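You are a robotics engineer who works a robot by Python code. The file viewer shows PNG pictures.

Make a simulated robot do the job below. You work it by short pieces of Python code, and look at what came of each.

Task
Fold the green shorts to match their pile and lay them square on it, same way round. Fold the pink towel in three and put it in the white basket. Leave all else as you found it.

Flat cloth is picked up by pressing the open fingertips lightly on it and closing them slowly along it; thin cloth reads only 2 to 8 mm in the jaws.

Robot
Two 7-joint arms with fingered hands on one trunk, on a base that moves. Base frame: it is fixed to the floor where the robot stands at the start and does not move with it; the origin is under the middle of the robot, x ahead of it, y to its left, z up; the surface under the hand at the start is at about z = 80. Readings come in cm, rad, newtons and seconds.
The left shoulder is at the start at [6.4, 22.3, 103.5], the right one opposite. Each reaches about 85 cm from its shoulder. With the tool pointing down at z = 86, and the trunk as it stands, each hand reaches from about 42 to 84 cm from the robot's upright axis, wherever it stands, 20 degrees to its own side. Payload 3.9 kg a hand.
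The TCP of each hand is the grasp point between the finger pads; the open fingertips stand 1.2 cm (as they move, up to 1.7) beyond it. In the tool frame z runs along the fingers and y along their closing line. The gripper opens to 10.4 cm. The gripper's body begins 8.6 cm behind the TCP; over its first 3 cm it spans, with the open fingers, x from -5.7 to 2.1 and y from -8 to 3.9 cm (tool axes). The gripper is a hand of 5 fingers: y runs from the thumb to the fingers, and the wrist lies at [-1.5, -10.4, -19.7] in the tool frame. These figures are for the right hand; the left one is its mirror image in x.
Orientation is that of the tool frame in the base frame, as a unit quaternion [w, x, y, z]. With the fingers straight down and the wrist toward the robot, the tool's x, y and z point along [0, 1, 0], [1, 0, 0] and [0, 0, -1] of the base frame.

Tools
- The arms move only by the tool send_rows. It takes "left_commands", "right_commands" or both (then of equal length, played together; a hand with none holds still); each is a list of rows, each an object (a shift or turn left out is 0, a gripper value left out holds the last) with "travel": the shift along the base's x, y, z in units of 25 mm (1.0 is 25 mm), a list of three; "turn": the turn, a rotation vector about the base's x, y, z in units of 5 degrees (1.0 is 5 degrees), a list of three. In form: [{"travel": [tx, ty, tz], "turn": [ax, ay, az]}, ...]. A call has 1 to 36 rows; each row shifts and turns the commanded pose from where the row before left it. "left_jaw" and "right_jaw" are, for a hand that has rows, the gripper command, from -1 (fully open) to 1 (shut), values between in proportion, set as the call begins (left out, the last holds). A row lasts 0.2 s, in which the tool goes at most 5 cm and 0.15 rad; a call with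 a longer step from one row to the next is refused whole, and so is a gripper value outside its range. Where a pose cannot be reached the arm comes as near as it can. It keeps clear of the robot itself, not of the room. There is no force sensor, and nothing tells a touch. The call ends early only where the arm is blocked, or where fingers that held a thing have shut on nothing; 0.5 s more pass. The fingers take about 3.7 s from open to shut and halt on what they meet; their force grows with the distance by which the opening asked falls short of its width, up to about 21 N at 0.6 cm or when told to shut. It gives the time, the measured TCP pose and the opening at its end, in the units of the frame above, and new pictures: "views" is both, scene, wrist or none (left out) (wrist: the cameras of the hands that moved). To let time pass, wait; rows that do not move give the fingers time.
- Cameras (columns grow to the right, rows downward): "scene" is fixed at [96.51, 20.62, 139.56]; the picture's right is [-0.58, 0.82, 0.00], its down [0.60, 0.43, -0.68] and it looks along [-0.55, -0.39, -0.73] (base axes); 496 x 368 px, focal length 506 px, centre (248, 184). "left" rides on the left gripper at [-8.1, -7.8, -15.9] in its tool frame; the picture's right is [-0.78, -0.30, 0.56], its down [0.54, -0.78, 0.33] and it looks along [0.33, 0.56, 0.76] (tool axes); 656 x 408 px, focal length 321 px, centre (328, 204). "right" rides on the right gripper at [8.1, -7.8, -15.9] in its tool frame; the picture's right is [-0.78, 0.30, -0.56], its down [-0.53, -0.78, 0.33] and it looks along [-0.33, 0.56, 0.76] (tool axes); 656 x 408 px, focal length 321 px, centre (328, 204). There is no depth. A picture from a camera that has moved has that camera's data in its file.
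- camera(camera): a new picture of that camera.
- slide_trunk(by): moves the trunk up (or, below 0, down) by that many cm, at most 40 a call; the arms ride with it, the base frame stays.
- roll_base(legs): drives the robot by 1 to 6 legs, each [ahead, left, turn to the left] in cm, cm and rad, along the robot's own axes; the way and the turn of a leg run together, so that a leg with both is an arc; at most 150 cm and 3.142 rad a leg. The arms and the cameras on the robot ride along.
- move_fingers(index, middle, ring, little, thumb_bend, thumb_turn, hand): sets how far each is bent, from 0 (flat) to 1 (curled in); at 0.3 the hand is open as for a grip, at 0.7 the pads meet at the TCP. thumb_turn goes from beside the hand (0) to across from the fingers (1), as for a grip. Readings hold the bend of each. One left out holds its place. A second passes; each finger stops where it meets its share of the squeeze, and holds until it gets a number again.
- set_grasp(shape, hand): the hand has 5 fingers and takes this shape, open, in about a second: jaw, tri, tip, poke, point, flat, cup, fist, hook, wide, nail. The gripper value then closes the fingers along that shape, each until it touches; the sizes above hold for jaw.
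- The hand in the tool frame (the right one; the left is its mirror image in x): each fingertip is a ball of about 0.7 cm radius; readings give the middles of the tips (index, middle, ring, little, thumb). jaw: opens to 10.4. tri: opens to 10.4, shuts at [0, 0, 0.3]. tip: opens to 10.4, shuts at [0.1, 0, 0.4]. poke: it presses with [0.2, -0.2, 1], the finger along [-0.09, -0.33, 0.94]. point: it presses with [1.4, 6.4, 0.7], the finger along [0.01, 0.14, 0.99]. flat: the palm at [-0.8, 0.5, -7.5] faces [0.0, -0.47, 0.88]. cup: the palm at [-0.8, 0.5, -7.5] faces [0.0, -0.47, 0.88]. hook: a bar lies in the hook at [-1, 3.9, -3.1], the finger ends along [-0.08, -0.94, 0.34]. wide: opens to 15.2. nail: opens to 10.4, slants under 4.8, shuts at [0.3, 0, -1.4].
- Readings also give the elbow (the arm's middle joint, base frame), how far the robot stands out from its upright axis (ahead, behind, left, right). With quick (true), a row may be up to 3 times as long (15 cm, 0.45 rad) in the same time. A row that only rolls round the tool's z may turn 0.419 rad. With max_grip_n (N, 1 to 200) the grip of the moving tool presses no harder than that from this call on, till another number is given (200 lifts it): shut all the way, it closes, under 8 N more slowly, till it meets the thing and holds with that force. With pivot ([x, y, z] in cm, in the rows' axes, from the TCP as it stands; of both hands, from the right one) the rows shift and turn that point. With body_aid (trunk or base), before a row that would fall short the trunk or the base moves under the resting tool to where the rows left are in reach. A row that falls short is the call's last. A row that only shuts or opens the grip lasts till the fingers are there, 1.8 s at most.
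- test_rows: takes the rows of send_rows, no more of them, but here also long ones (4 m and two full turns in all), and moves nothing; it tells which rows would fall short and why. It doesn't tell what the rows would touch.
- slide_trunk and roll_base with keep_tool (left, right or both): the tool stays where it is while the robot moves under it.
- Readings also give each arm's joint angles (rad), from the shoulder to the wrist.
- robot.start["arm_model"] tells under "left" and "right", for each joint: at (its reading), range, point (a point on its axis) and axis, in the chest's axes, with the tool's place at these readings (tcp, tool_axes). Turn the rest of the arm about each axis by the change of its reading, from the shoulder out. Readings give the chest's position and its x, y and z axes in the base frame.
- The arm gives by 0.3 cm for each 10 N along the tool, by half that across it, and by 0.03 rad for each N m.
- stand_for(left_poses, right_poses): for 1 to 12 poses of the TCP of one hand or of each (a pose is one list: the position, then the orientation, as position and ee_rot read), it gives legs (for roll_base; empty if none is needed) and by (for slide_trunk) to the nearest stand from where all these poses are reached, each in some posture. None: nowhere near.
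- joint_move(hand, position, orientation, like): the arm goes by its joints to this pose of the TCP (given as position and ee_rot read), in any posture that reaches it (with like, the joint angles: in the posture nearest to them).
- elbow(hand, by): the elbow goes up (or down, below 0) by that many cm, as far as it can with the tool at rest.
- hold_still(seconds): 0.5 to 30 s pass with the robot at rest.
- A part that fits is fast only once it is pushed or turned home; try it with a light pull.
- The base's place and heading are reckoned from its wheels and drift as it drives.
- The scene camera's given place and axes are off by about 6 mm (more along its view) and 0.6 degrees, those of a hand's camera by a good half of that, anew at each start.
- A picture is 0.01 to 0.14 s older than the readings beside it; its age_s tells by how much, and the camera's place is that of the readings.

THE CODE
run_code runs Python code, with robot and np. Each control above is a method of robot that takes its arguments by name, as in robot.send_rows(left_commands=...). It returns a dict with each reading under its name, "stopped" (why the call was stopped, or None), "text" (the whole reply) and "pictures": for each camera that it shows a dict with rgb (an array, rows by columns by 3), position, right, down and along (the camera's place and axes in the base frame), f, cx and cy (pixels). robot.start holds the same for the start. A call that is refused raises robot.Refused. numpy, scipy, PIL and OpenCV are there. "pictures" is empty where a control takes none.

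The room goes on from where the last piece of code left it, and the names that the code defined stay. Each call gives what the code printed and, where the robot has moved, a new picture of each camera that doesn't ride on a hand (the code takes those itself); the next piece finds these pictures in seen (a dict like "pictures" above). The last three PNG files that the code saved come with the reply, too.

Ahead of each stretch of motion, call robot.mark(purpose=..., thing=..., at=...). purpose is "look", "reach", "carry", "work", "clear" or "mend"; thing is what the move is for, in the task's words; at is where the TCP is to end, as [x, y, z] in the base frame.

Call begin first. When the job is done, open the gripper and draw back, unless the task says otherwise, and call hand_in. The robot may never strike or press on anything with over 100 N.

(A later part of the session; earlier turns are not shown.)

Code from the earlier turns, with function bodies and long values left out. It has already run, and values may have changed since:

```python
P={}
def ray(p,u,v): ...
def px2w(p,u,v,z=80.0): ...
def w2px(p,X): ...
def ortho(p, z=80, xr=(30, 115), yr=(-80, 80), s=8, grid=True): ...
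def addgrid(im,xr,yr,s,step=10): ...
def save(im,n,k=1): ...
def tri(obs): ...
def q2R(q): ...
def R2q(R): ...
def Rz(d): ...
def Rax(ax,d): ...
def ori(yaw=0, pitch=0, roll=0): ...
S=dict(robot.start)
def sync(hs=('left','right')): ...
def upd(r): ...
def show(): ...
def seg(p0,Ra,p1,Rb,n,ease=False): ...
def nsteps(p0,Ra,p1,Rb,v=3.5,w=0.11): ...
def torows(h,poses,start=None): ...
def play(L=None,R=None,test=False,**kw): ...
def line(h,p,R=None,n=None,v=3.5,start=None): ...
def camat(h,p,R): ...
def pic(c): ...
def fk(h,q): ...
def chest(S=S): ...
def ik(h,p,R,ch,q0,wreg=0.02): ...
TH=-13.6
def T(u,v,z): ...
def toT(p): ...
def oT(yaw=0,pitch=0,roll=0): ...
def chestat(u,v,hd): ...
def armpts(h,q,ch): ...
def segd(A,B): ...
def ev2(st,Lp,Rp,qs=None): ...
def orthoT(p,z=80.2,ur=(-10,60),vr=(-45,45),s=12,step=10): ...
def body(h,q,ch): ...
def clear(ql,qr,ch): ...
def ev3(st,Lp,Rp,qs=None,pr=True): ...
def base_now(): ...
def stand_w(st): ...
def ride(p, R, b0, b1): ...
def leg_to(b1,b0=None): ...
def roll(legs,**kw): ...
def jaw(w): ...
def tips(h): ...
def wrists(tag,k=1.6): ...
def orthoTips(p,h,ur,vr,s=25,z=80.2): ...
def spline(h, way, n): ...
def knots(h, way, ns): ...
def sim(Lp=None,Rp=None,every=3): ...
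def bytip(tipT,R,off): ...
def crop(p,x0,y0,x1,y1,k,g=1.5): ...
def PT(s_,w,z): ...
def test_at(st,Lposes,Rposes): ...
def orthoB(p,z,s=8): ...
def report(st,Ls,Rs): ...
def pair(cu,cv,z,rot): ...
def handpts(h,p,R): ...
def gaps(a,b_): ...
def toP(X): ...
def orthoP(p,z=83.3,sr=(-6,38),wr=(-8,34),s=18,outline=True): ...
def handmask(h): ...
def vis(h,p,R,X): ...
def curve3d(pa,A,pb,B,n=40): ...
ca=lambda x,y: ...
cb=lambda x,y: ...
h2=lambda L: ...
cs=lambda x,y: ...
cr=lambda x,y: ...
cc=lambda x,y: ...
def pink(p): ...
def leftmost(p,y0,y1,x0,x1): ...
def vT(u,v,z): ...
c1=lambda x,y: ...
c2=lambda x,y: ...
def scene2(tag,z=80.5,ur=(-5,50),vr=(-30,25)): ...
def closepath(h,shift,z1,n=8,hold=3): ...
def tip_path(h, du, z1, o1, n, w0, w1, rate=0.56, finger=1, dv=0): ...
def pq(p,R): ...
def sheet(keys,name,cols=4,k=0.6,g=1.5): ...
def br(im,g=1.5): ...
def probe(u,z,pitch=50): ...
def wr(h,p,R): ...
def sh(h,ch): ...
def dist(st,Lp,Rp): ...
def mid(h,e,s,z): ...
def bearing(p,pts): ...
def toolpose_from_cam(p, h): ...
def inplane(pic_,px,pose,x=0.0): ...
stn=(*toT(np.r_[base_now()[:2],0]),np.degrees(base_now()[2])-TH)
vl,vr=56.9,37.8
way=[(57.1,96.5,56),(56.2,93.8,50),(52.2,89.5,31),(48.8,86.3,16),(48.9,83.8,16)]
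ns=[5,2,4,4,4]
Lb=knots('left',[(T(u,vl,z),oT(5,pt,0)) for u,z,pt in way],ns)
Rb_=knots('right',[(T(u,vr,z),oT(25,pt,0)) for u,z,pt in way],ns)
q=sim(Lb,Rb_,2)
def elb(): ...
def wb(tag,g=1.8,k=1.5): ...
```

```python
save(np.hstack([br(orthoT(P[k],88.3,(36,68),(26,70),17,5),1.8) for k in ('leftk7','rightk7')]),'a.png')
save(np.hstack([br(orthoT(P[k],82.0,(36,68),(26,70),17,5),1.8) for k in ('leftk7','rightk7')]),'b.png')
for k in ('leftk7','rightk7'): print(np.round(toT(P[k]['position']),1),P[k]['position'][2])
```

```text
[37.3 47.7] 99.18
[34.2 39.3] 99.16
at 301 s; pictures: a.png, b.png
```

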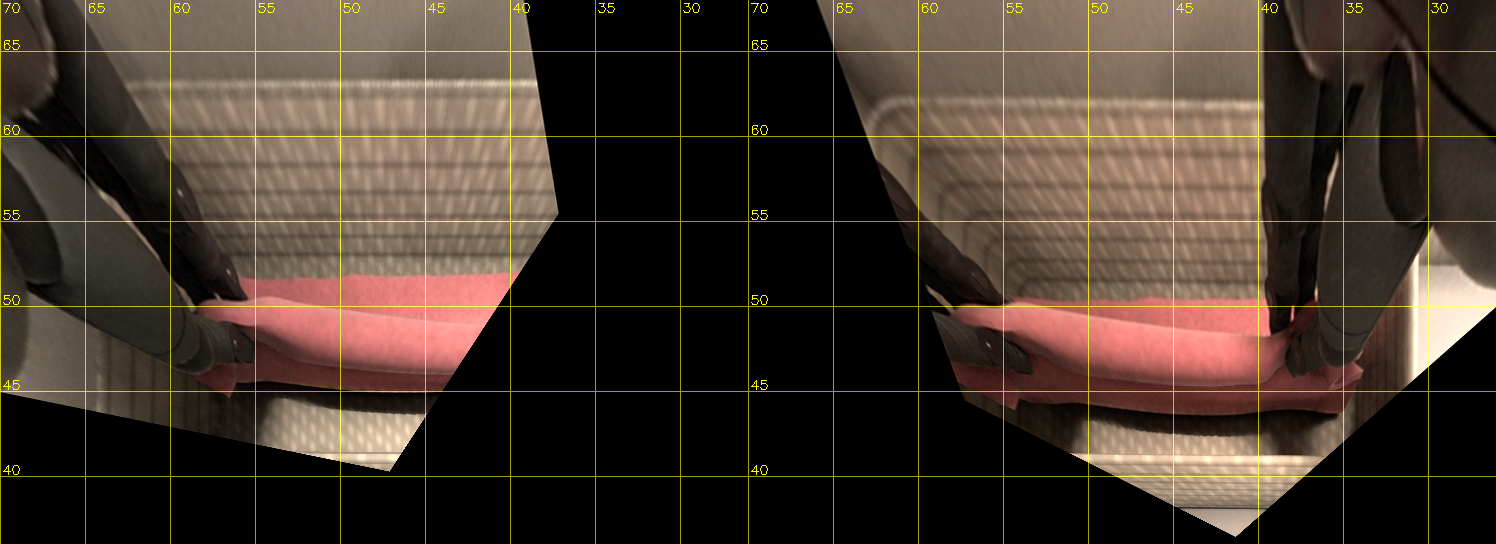

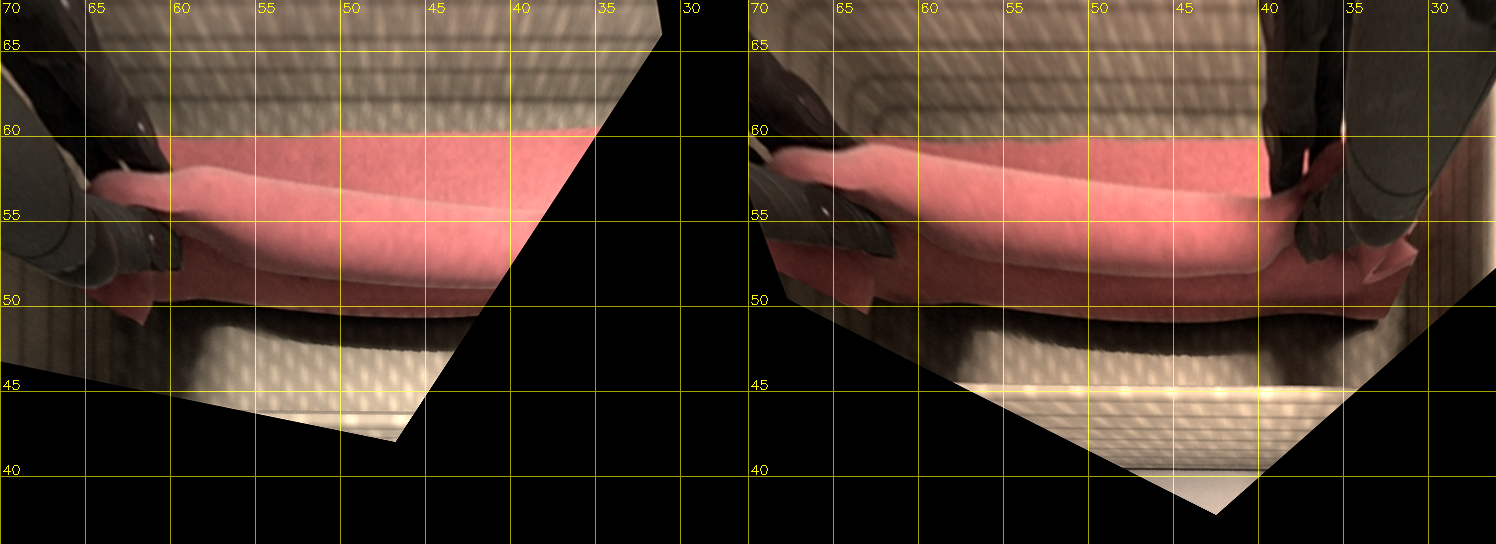

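```python
Lx=line('left',T(47.9,vl,85.0),oT(5,12,0),n=5); Rx_=line('right',T(47.9,vr+0.1,85.0),oT(25,12,0),n=5)
t=play(Lx,Rx_,test=True); sim(Lx,Rx_,5)
if 'every row' in t['text']:
    robot.mark(purpose='carry',thing='pink towel',at=[float(x) for x in Rx_[-1][0]])
    r=play(Lx,Rx_); elb(); P['leftk8']=pic('left'); P['rightk8']=pic('right')
    Lx=tip_path('left',0,84.9,oT(5,18,0),7,0,3.6,finger=-1); Rx_=tip_path('right',0,84.9,oT(25,18,0),7,0,3.6,finger=-1)
    t=play(Lx,Rx_,test=True); print([dist(stn,a,b) for a,b in zip(Lx,Rx_)])
    if 'every row' in t['text']:
        robot.mark(purpose='clear',thing='pink towel',at=[float(x) for x in T(50,vr,100)])
        r=play(Lx,Rx_,left_jaw=jaw(3.6),right_jaw=jaw(3.6)); show(); elb(); print(tips('left'),tips('right'))
    wb('k9'); save(np.hstack([br(P['leftk8']['rgb'],1.8),br(P['rightk8']['rgb'],1.8)]),'o.png')
```

```text
every row is in reach
left fingertips at the last pose, as now bent (base frame): [[107.9, 44.0, 84.6], [108.0, 45.8, 84.6], [107.8, 47.5, 84.9], [108.0, 49.0, 86.2], [106.0, 44.8, 84.3]]
right fingertips at the last pose, as now bent (base frame): [[103.0, 26.8, 84.7], [103.4, 25.1, 84.6], [103.3, 23.5, 85.0], [103.5, 22.1, 86.2], [101.3, 26.0, 84.4]]
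4  l err 0.0 elb [ 5. 53. 93.] wr [ 34.  57. 102.] r err 0.0 elb [12. 13. 97.] wr [ 36.  30. 102.] clr 1.9
{'left': ([4.6, 53.1], 92.7), 'right': ([11.5, 11.8], 97.3)}
every row is in reach
left fingertips at the last pose, as now bent (base frame): [[109.6, 43.7, 85.6], [109.6, 45.5, 85.6], [109.5, 47.3, 85.8], [109.5, 48.8, 87.1], [107.7, 44.6, 85.1]]
right fingertips at the last pose, as now bent (base frame): [[104.6, 27.2, 85.7], [105.0, 25.7, 85.6], [104.9, 23.9, 86.0], [105.0, 22.4, 87.2], [103.0, 26.4, 85.2]]
[[61.1, 61.7], [61.1, 61.8], [61.1, 61.8], [61.1, 61.8], [61.2, 61.8], [61.2, 61.8], [61.0, 61.7]]
t 304.9 stopped None base [22.44, 32.27, -0.084] chest [27.13, 32.11, 99.81] trunk [-12.2, 26.9]
left [109.0, 44.49, 85.91] cmd [108.98  44.44  85.95] rot err 0.004 w 3.74 q [1.562, -0.007, -0.014, 0.656, 0.066, -0.998, -0.061] elb [64.3, 51.2, 92.2]
right [104.38, 26.47, 85.91] cmd [104.5   26.55  85.95] rot err 0.003 w 3.76 q [1.747, -0.002, -1.148, 0.644, 0.833, -0.838, 0.417] elb [61.5, 8.8, 97.0]
{'left': ([4.5, 53.1], 92.2), 'right': ([11.8, 11.2], 97.0)}
[[52.08 56.74 86.26]
 [51.93 58.36 86.33]
 [51.78 60.14 86.79]
 [51.5  61.49 87.88]
 [47.19 56.87 84.79]] [[51.32 40.08 86.45]
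 [52.12 38.63 86.32]
 [52.69 36.93 86.81]
 [53.1  35.53 87.96]
 [47.17 37.49 84.83]]
at 305 s; pictures: scene, a.png, b.png, o.png
```

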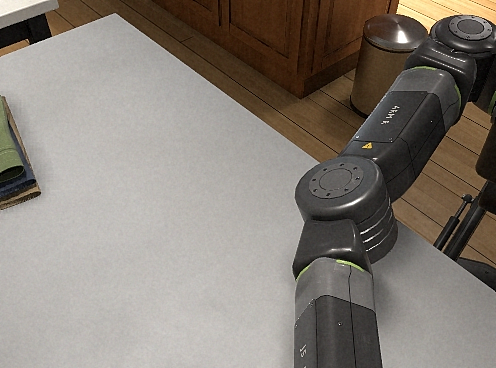

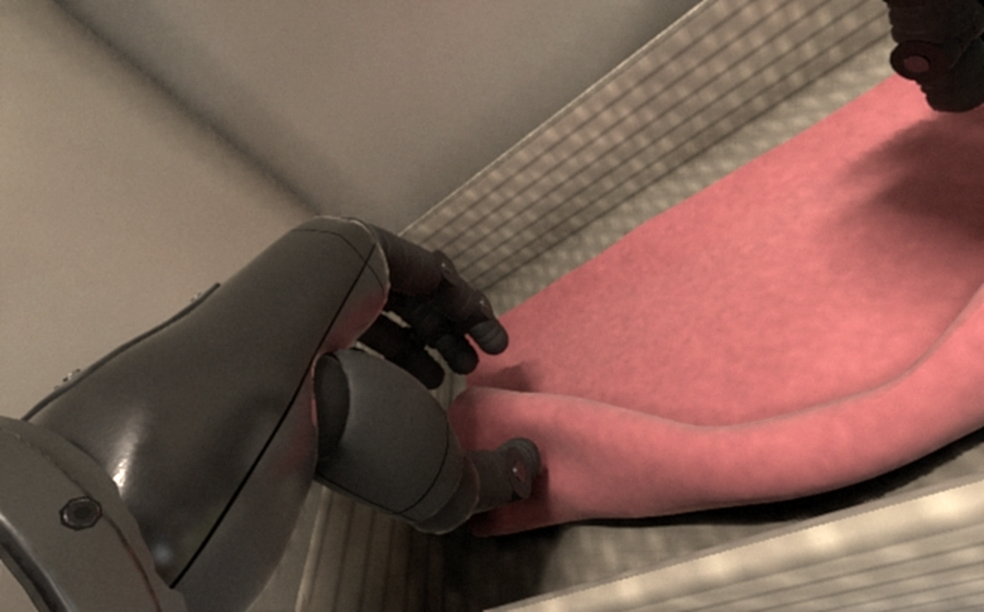

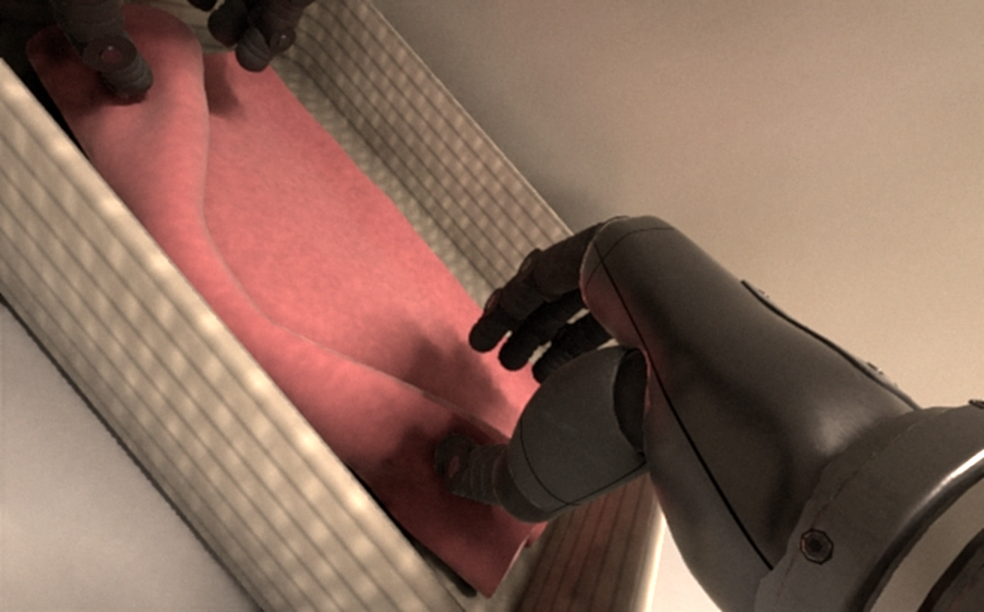

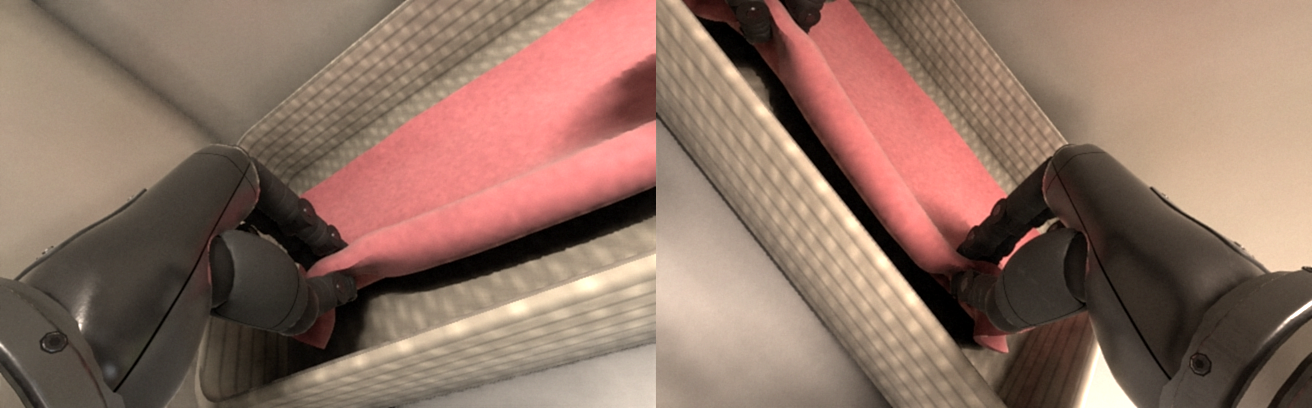

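```python
Lx=knots('left',[(T(48.7,vl,90),oT(5,16,0)),(T(46.8,vl-0.4,98),oT(5,14,0))],[4,5]); Rx_=knots('right',[(T(48.5,38.5,90),oT(25,16,0)),(T(46.5,37.6,98),oT(25,14,0))],[4,5])
t=play(Lx,Rx_,test=True); sim(Lx,Rx_,3); print([dist(stn,a,b) for a,b in zip(Lx,Rx_)])
if 'every row' in t['text']:
    r=play(Lx,Rx_); show(); elb(); wb('k10')
    save(np.hstack([br(orthoT(P[k],82.3,(36,68),(26,70),17,5),1.8) for k in ('leftk10','rightk10')]),'o.png')
```

```text
every row is in reach
left fingertips at the last pose, as now bent (base frame): [[108.6, 43.6, 98.2], [108.9, 45.3, 98.2], [109.1, 47.0, 98.6], [109.3, 48.4, 99.8], [103.8, 45.0, 97.1]]
right fingertips at the last pose, as now bent (base frame): [[103.6, 27.3, 98.3], [104.1, 25.6, 98.3], [104.3, 23.9, 98.6], [104.4, 22.4, 99.8], [98.9, 25.7, 97.1]]
2  l err 0.0 elb [ 5. 53. 94.] wr [ 33.  57. 105.] r err 0.0 elb [12. 12. 99.] wr [ 35.  31. 105.] clr 1.7
5  l err 0.0 elb [ 5. 53. 97.] wr [ 33.  57. 109.] r err 0.0 elb [ 12.  12. 101.] wr [ 35.  30. 109.] clr 1.8
8  l err 0.0 elb [  5.  53. 100.] wr [ 32.  57. 115.] r err 0.0 elb [ 11.  12. 104.] wr [ 34.  30. 115.] clr 2.1
[[61.1, 61.7], [61.1, 61.7], [61.1, 61.7], [61.1, 61.7], [61.1, 61.7], [61.1, 61.7], [61.1, 61.7], [61.2, 61.7], [61.4, 61.7]]
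t 307.3 stopped None base [22.44, 32.27, -0.083] chest [27.1, 32.11, 99.81] trunk [-12.2, 26.9]
left [106.19, 44.57, 98.02] cmd [106.17  44.56  98.  ] rot err 0.006 w 3.74 q [1.792, -0.009, -0.019, 0.625, 0.063, -1.262, -0.04] elb [65.0, 51.0, 99.7]
right [101.32, 26.22, 98.04] cmd [101.44  26.26  98.  ] rot err 0.003 w 3.76 q [1.951, -0.024, -1.045, 0.62, 0.923, -1.117, 0.328] elb [61.1, 9.4, 103.9]
{'left': ([5.3, 53.1], 99.7), 'right': ([11.3, 11.7], 103.9)}
at 307 s; pictures: scene, a.png, b.png, o.png
```

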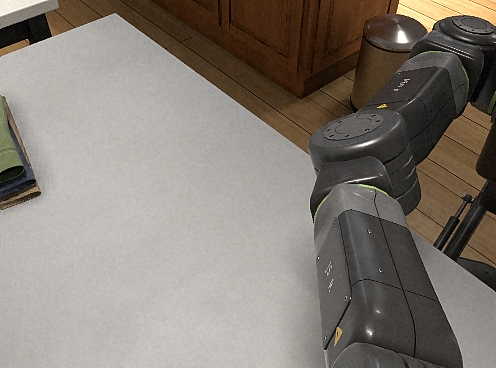

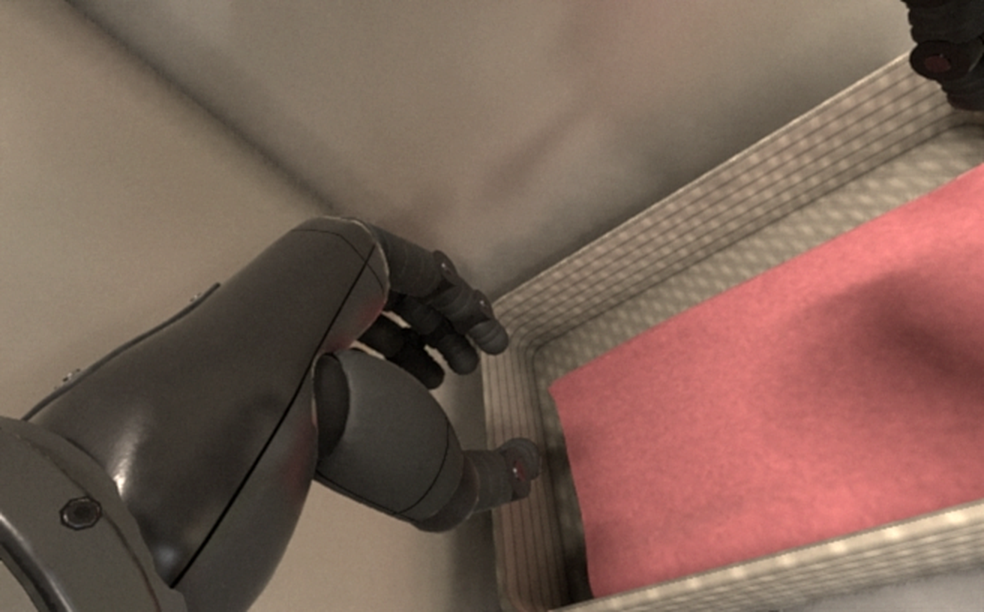

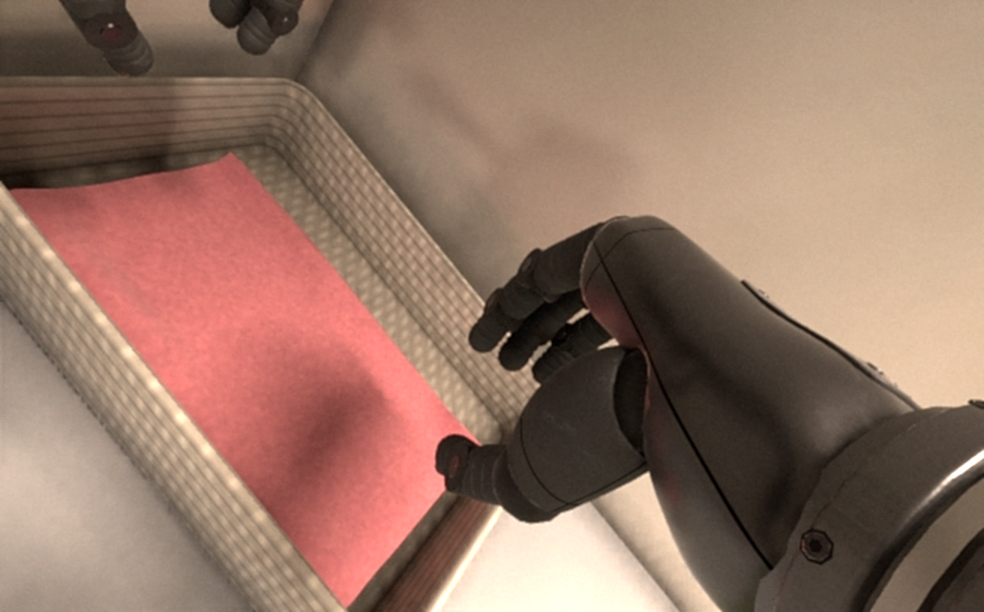

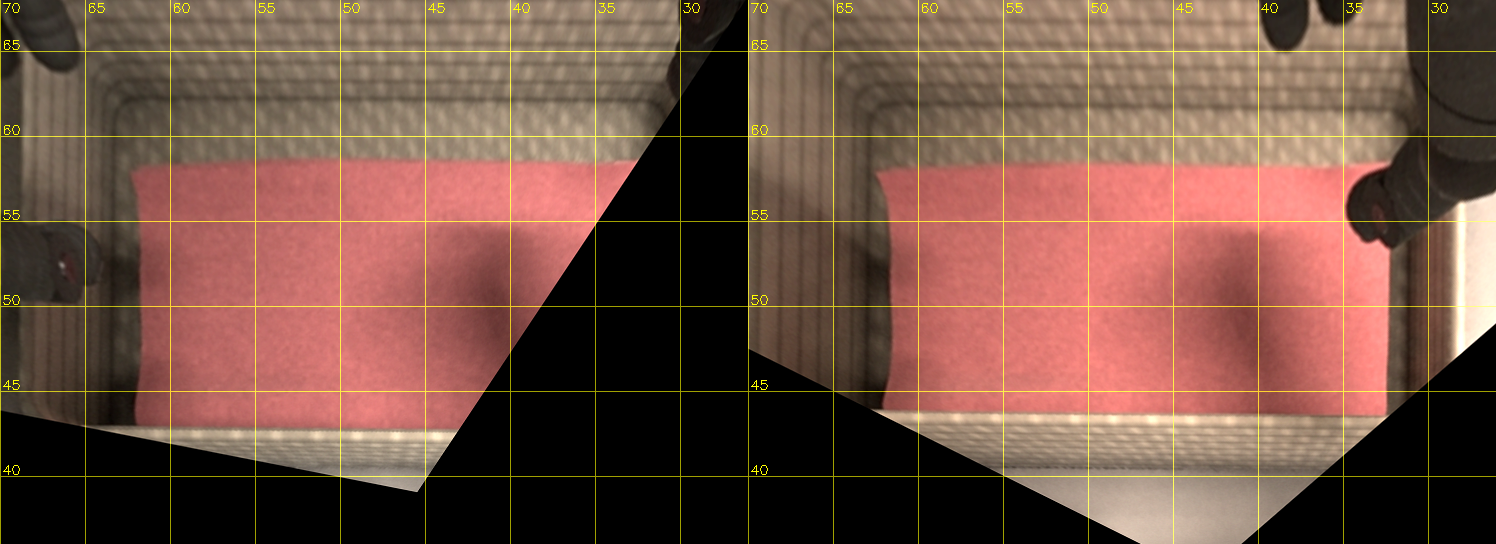

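```python
Lx=line('left',T(45.3,vl-0.8,101.5),oT(5,12,0),n=3); Rx_=line('right',T(45,37.0,101.5),oT(25,12,0),n=3)
t=play(Lx,Rx_,test=True); sim(Lx,Rx_,3)
b2=stand_w((-42,15,6))
robot.mark(purpose='clear',thing='pink towel',at=[float(x) for x in ride(*Rx_[-1],base_now(),b2)[0]])
if 'every row' in t['text']:
    r=play(Lx,Rx_,left_jaw=-1,right_jaw=-1); P['leftk11']=pic('left'); P['rightk11']=pic('right')
    r=roll([leg_to(b2)]); show(); elb(); wb('k12',1.6,1.3)
    P['s_k12']=pic('scene')
    save(np.hstack([br(orthoT(P[k],82.3,(36,68),(26,70),17,5),1.8) for k in ('leftk11','rightk11')]),'o.png')
```

```text
every row is in reach
left fingertips at the last pose, as now bent (base frame): [[107.1, 43.6, 101.6], [107.3, 45.3, 101.6], [107.6, 47.0, 102.0], [107.8, 48.4, 103.3], [102.2, 44.9, 100.7]]
right fingertips at the last pose, as now bent (base frame): [[102.0, 27.0, 101.7], [102.5, 25.4, 101.7], [102.7, 23.7, 102.1], [102.9, 22.2, 103.3], [97.3, 25.5, 100.7]]
2  l err 0.0 elb [  5.  53. 103.] wr [ 31.  56. 119.] r err 0.0 elb [ 11.  13. 106.] wr [ 33.  30. 119.] clr 2.1
roll took 2.5 None
t 311.1 stopped None base [10.2, 25.51, -0.121] chest [15.15, 24.92, 99.78] trunk [-12.2, 27.0]
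left [93.15, 34.01, 101.46] cmd [ 93.15  34.01 101.46] rot err 0.000 w 9.64 q [1.887, -0.012, -0.021, 0.572, 0.061, -1.346, -0.035] elb [53.6, 42.1, 102.8]
right [87.41, 15.67, 101.47] cmd [ 87.41  15.67 101.47] rot err 0.000 w 9.68 q [2.051, -0.014, -1.136, 0.6, 1.065, -1.176, 0.328] elb [47.5, 0.6, 106.9]
{'left': ([-3.7, 41.7], 102.8), 'right': ([0.1, -0.0], 106.9)}
at 312 s; pictures: scene, a.png, b.png, o.png
```

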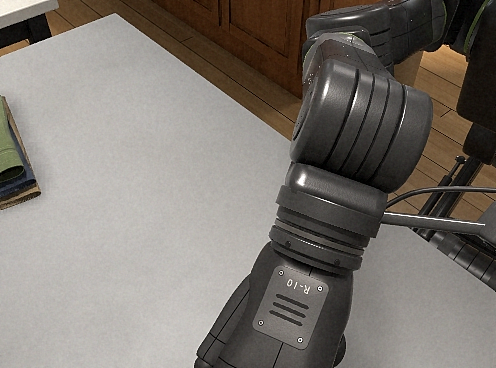

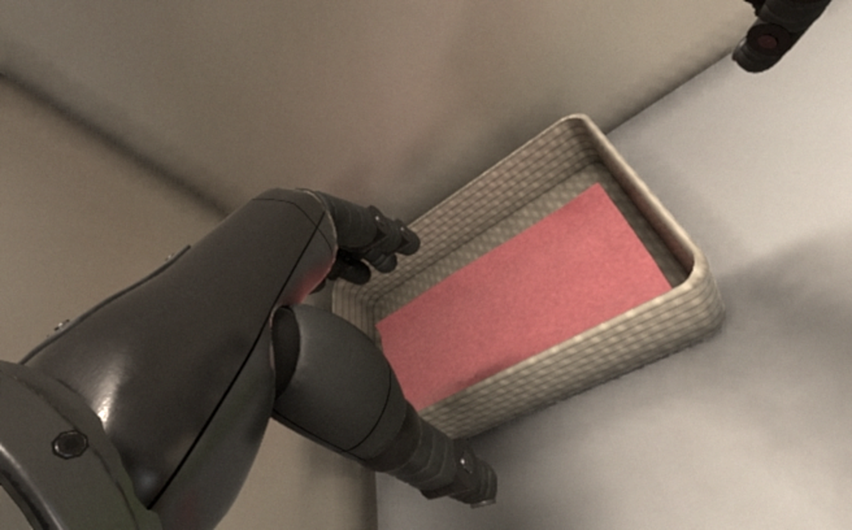

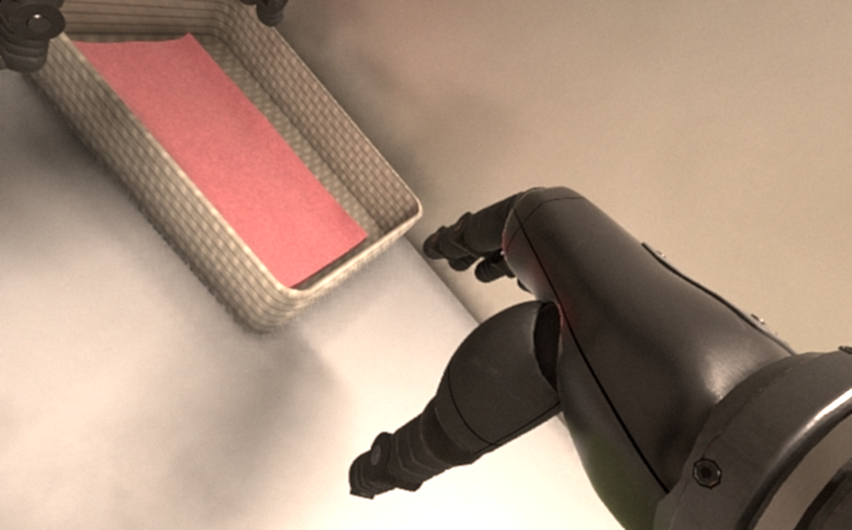

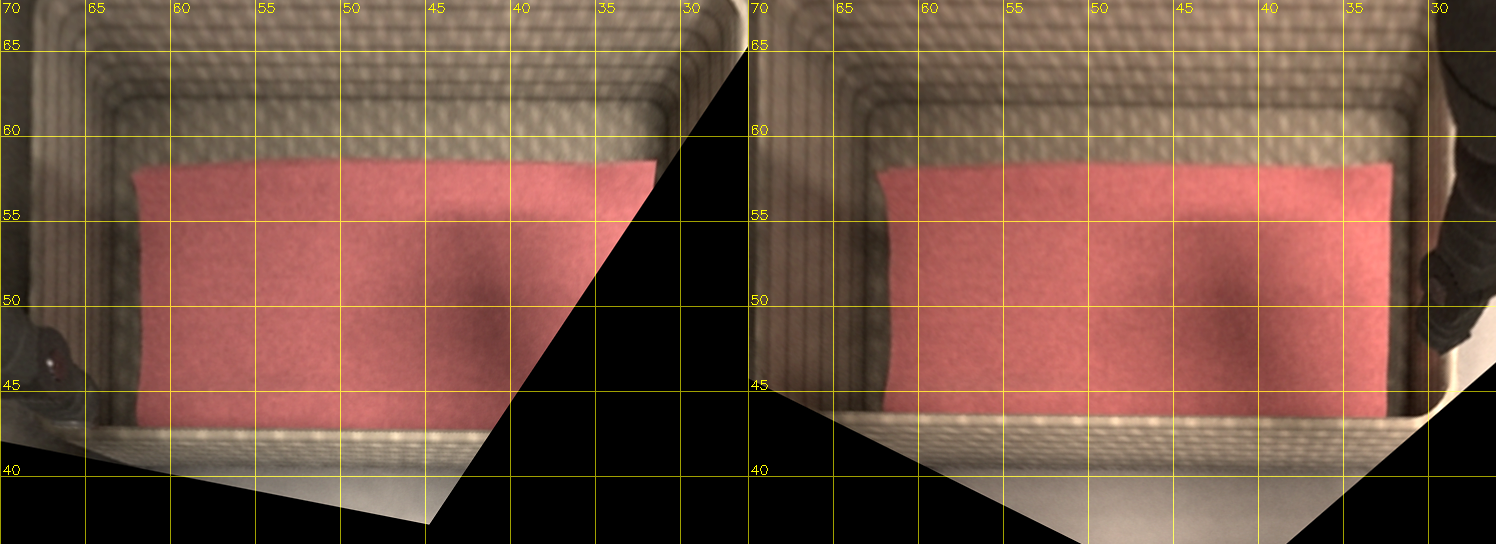

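```python
p=pic('scene')
save(np.hstack([crop(P['s_l3'],0,80,70,220,5,1.3),crop(p,0,80,70,220,5,1.3)]),'a.png')
save(np.hstack([br(orthoT(P['left2'],88.3,(33,70),(24,72),12,5)),br(orthoT(pic('left'),88.3,(33,70),(24,72),12,5))]),'b.png')
save(np.hstack([br(P['right28']['rgb'],1.3),br(P['left20']['rgb'],1.3)]),'o.png')
```

```text
at 315 s; pictures: a.png, b.png, o.png
```

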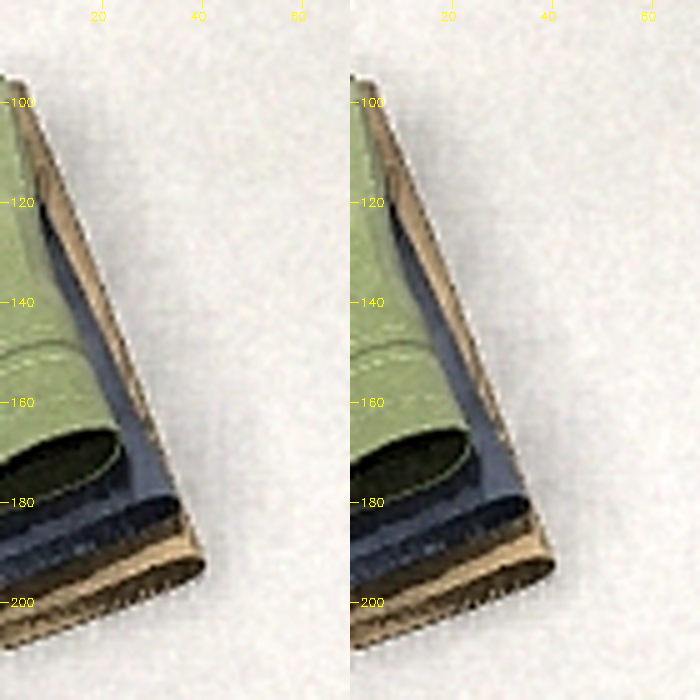

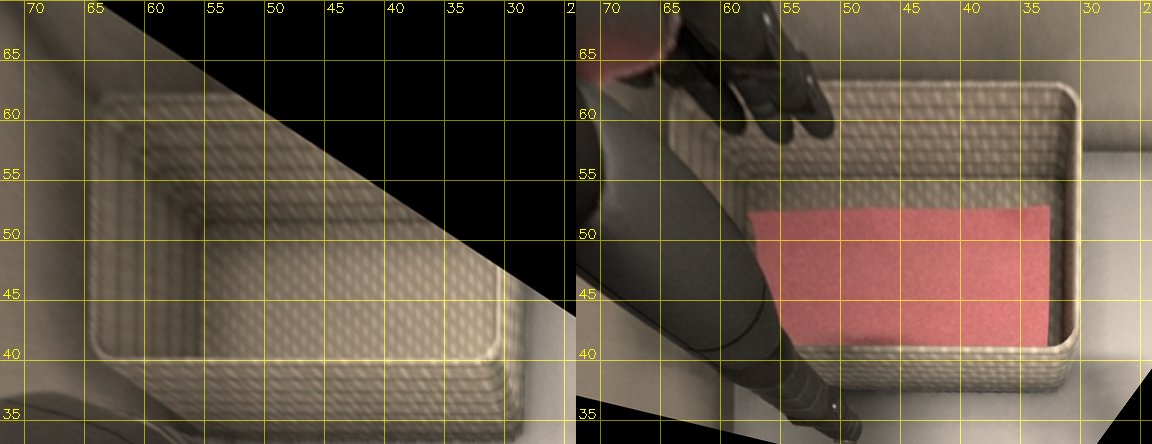

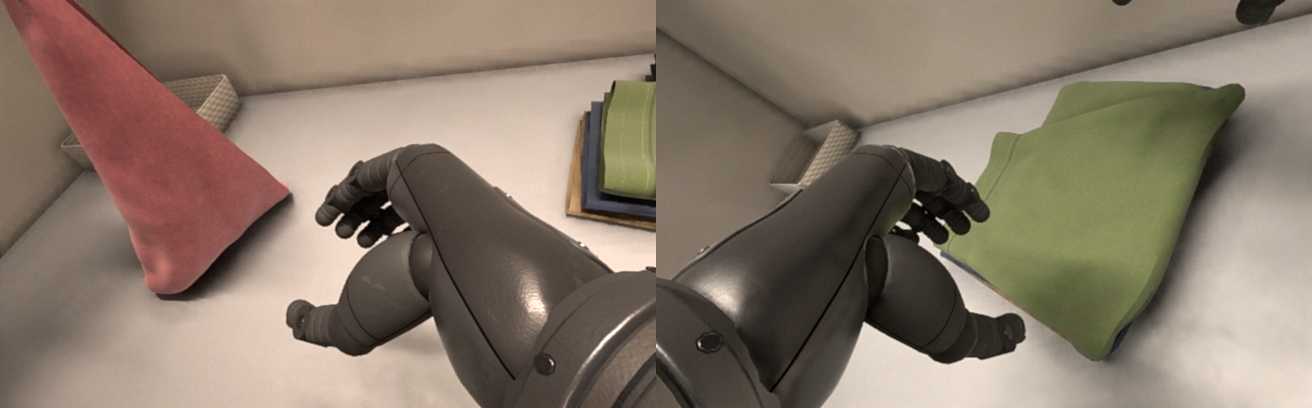

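Request:
hand_in()

```text
Handed in.
```

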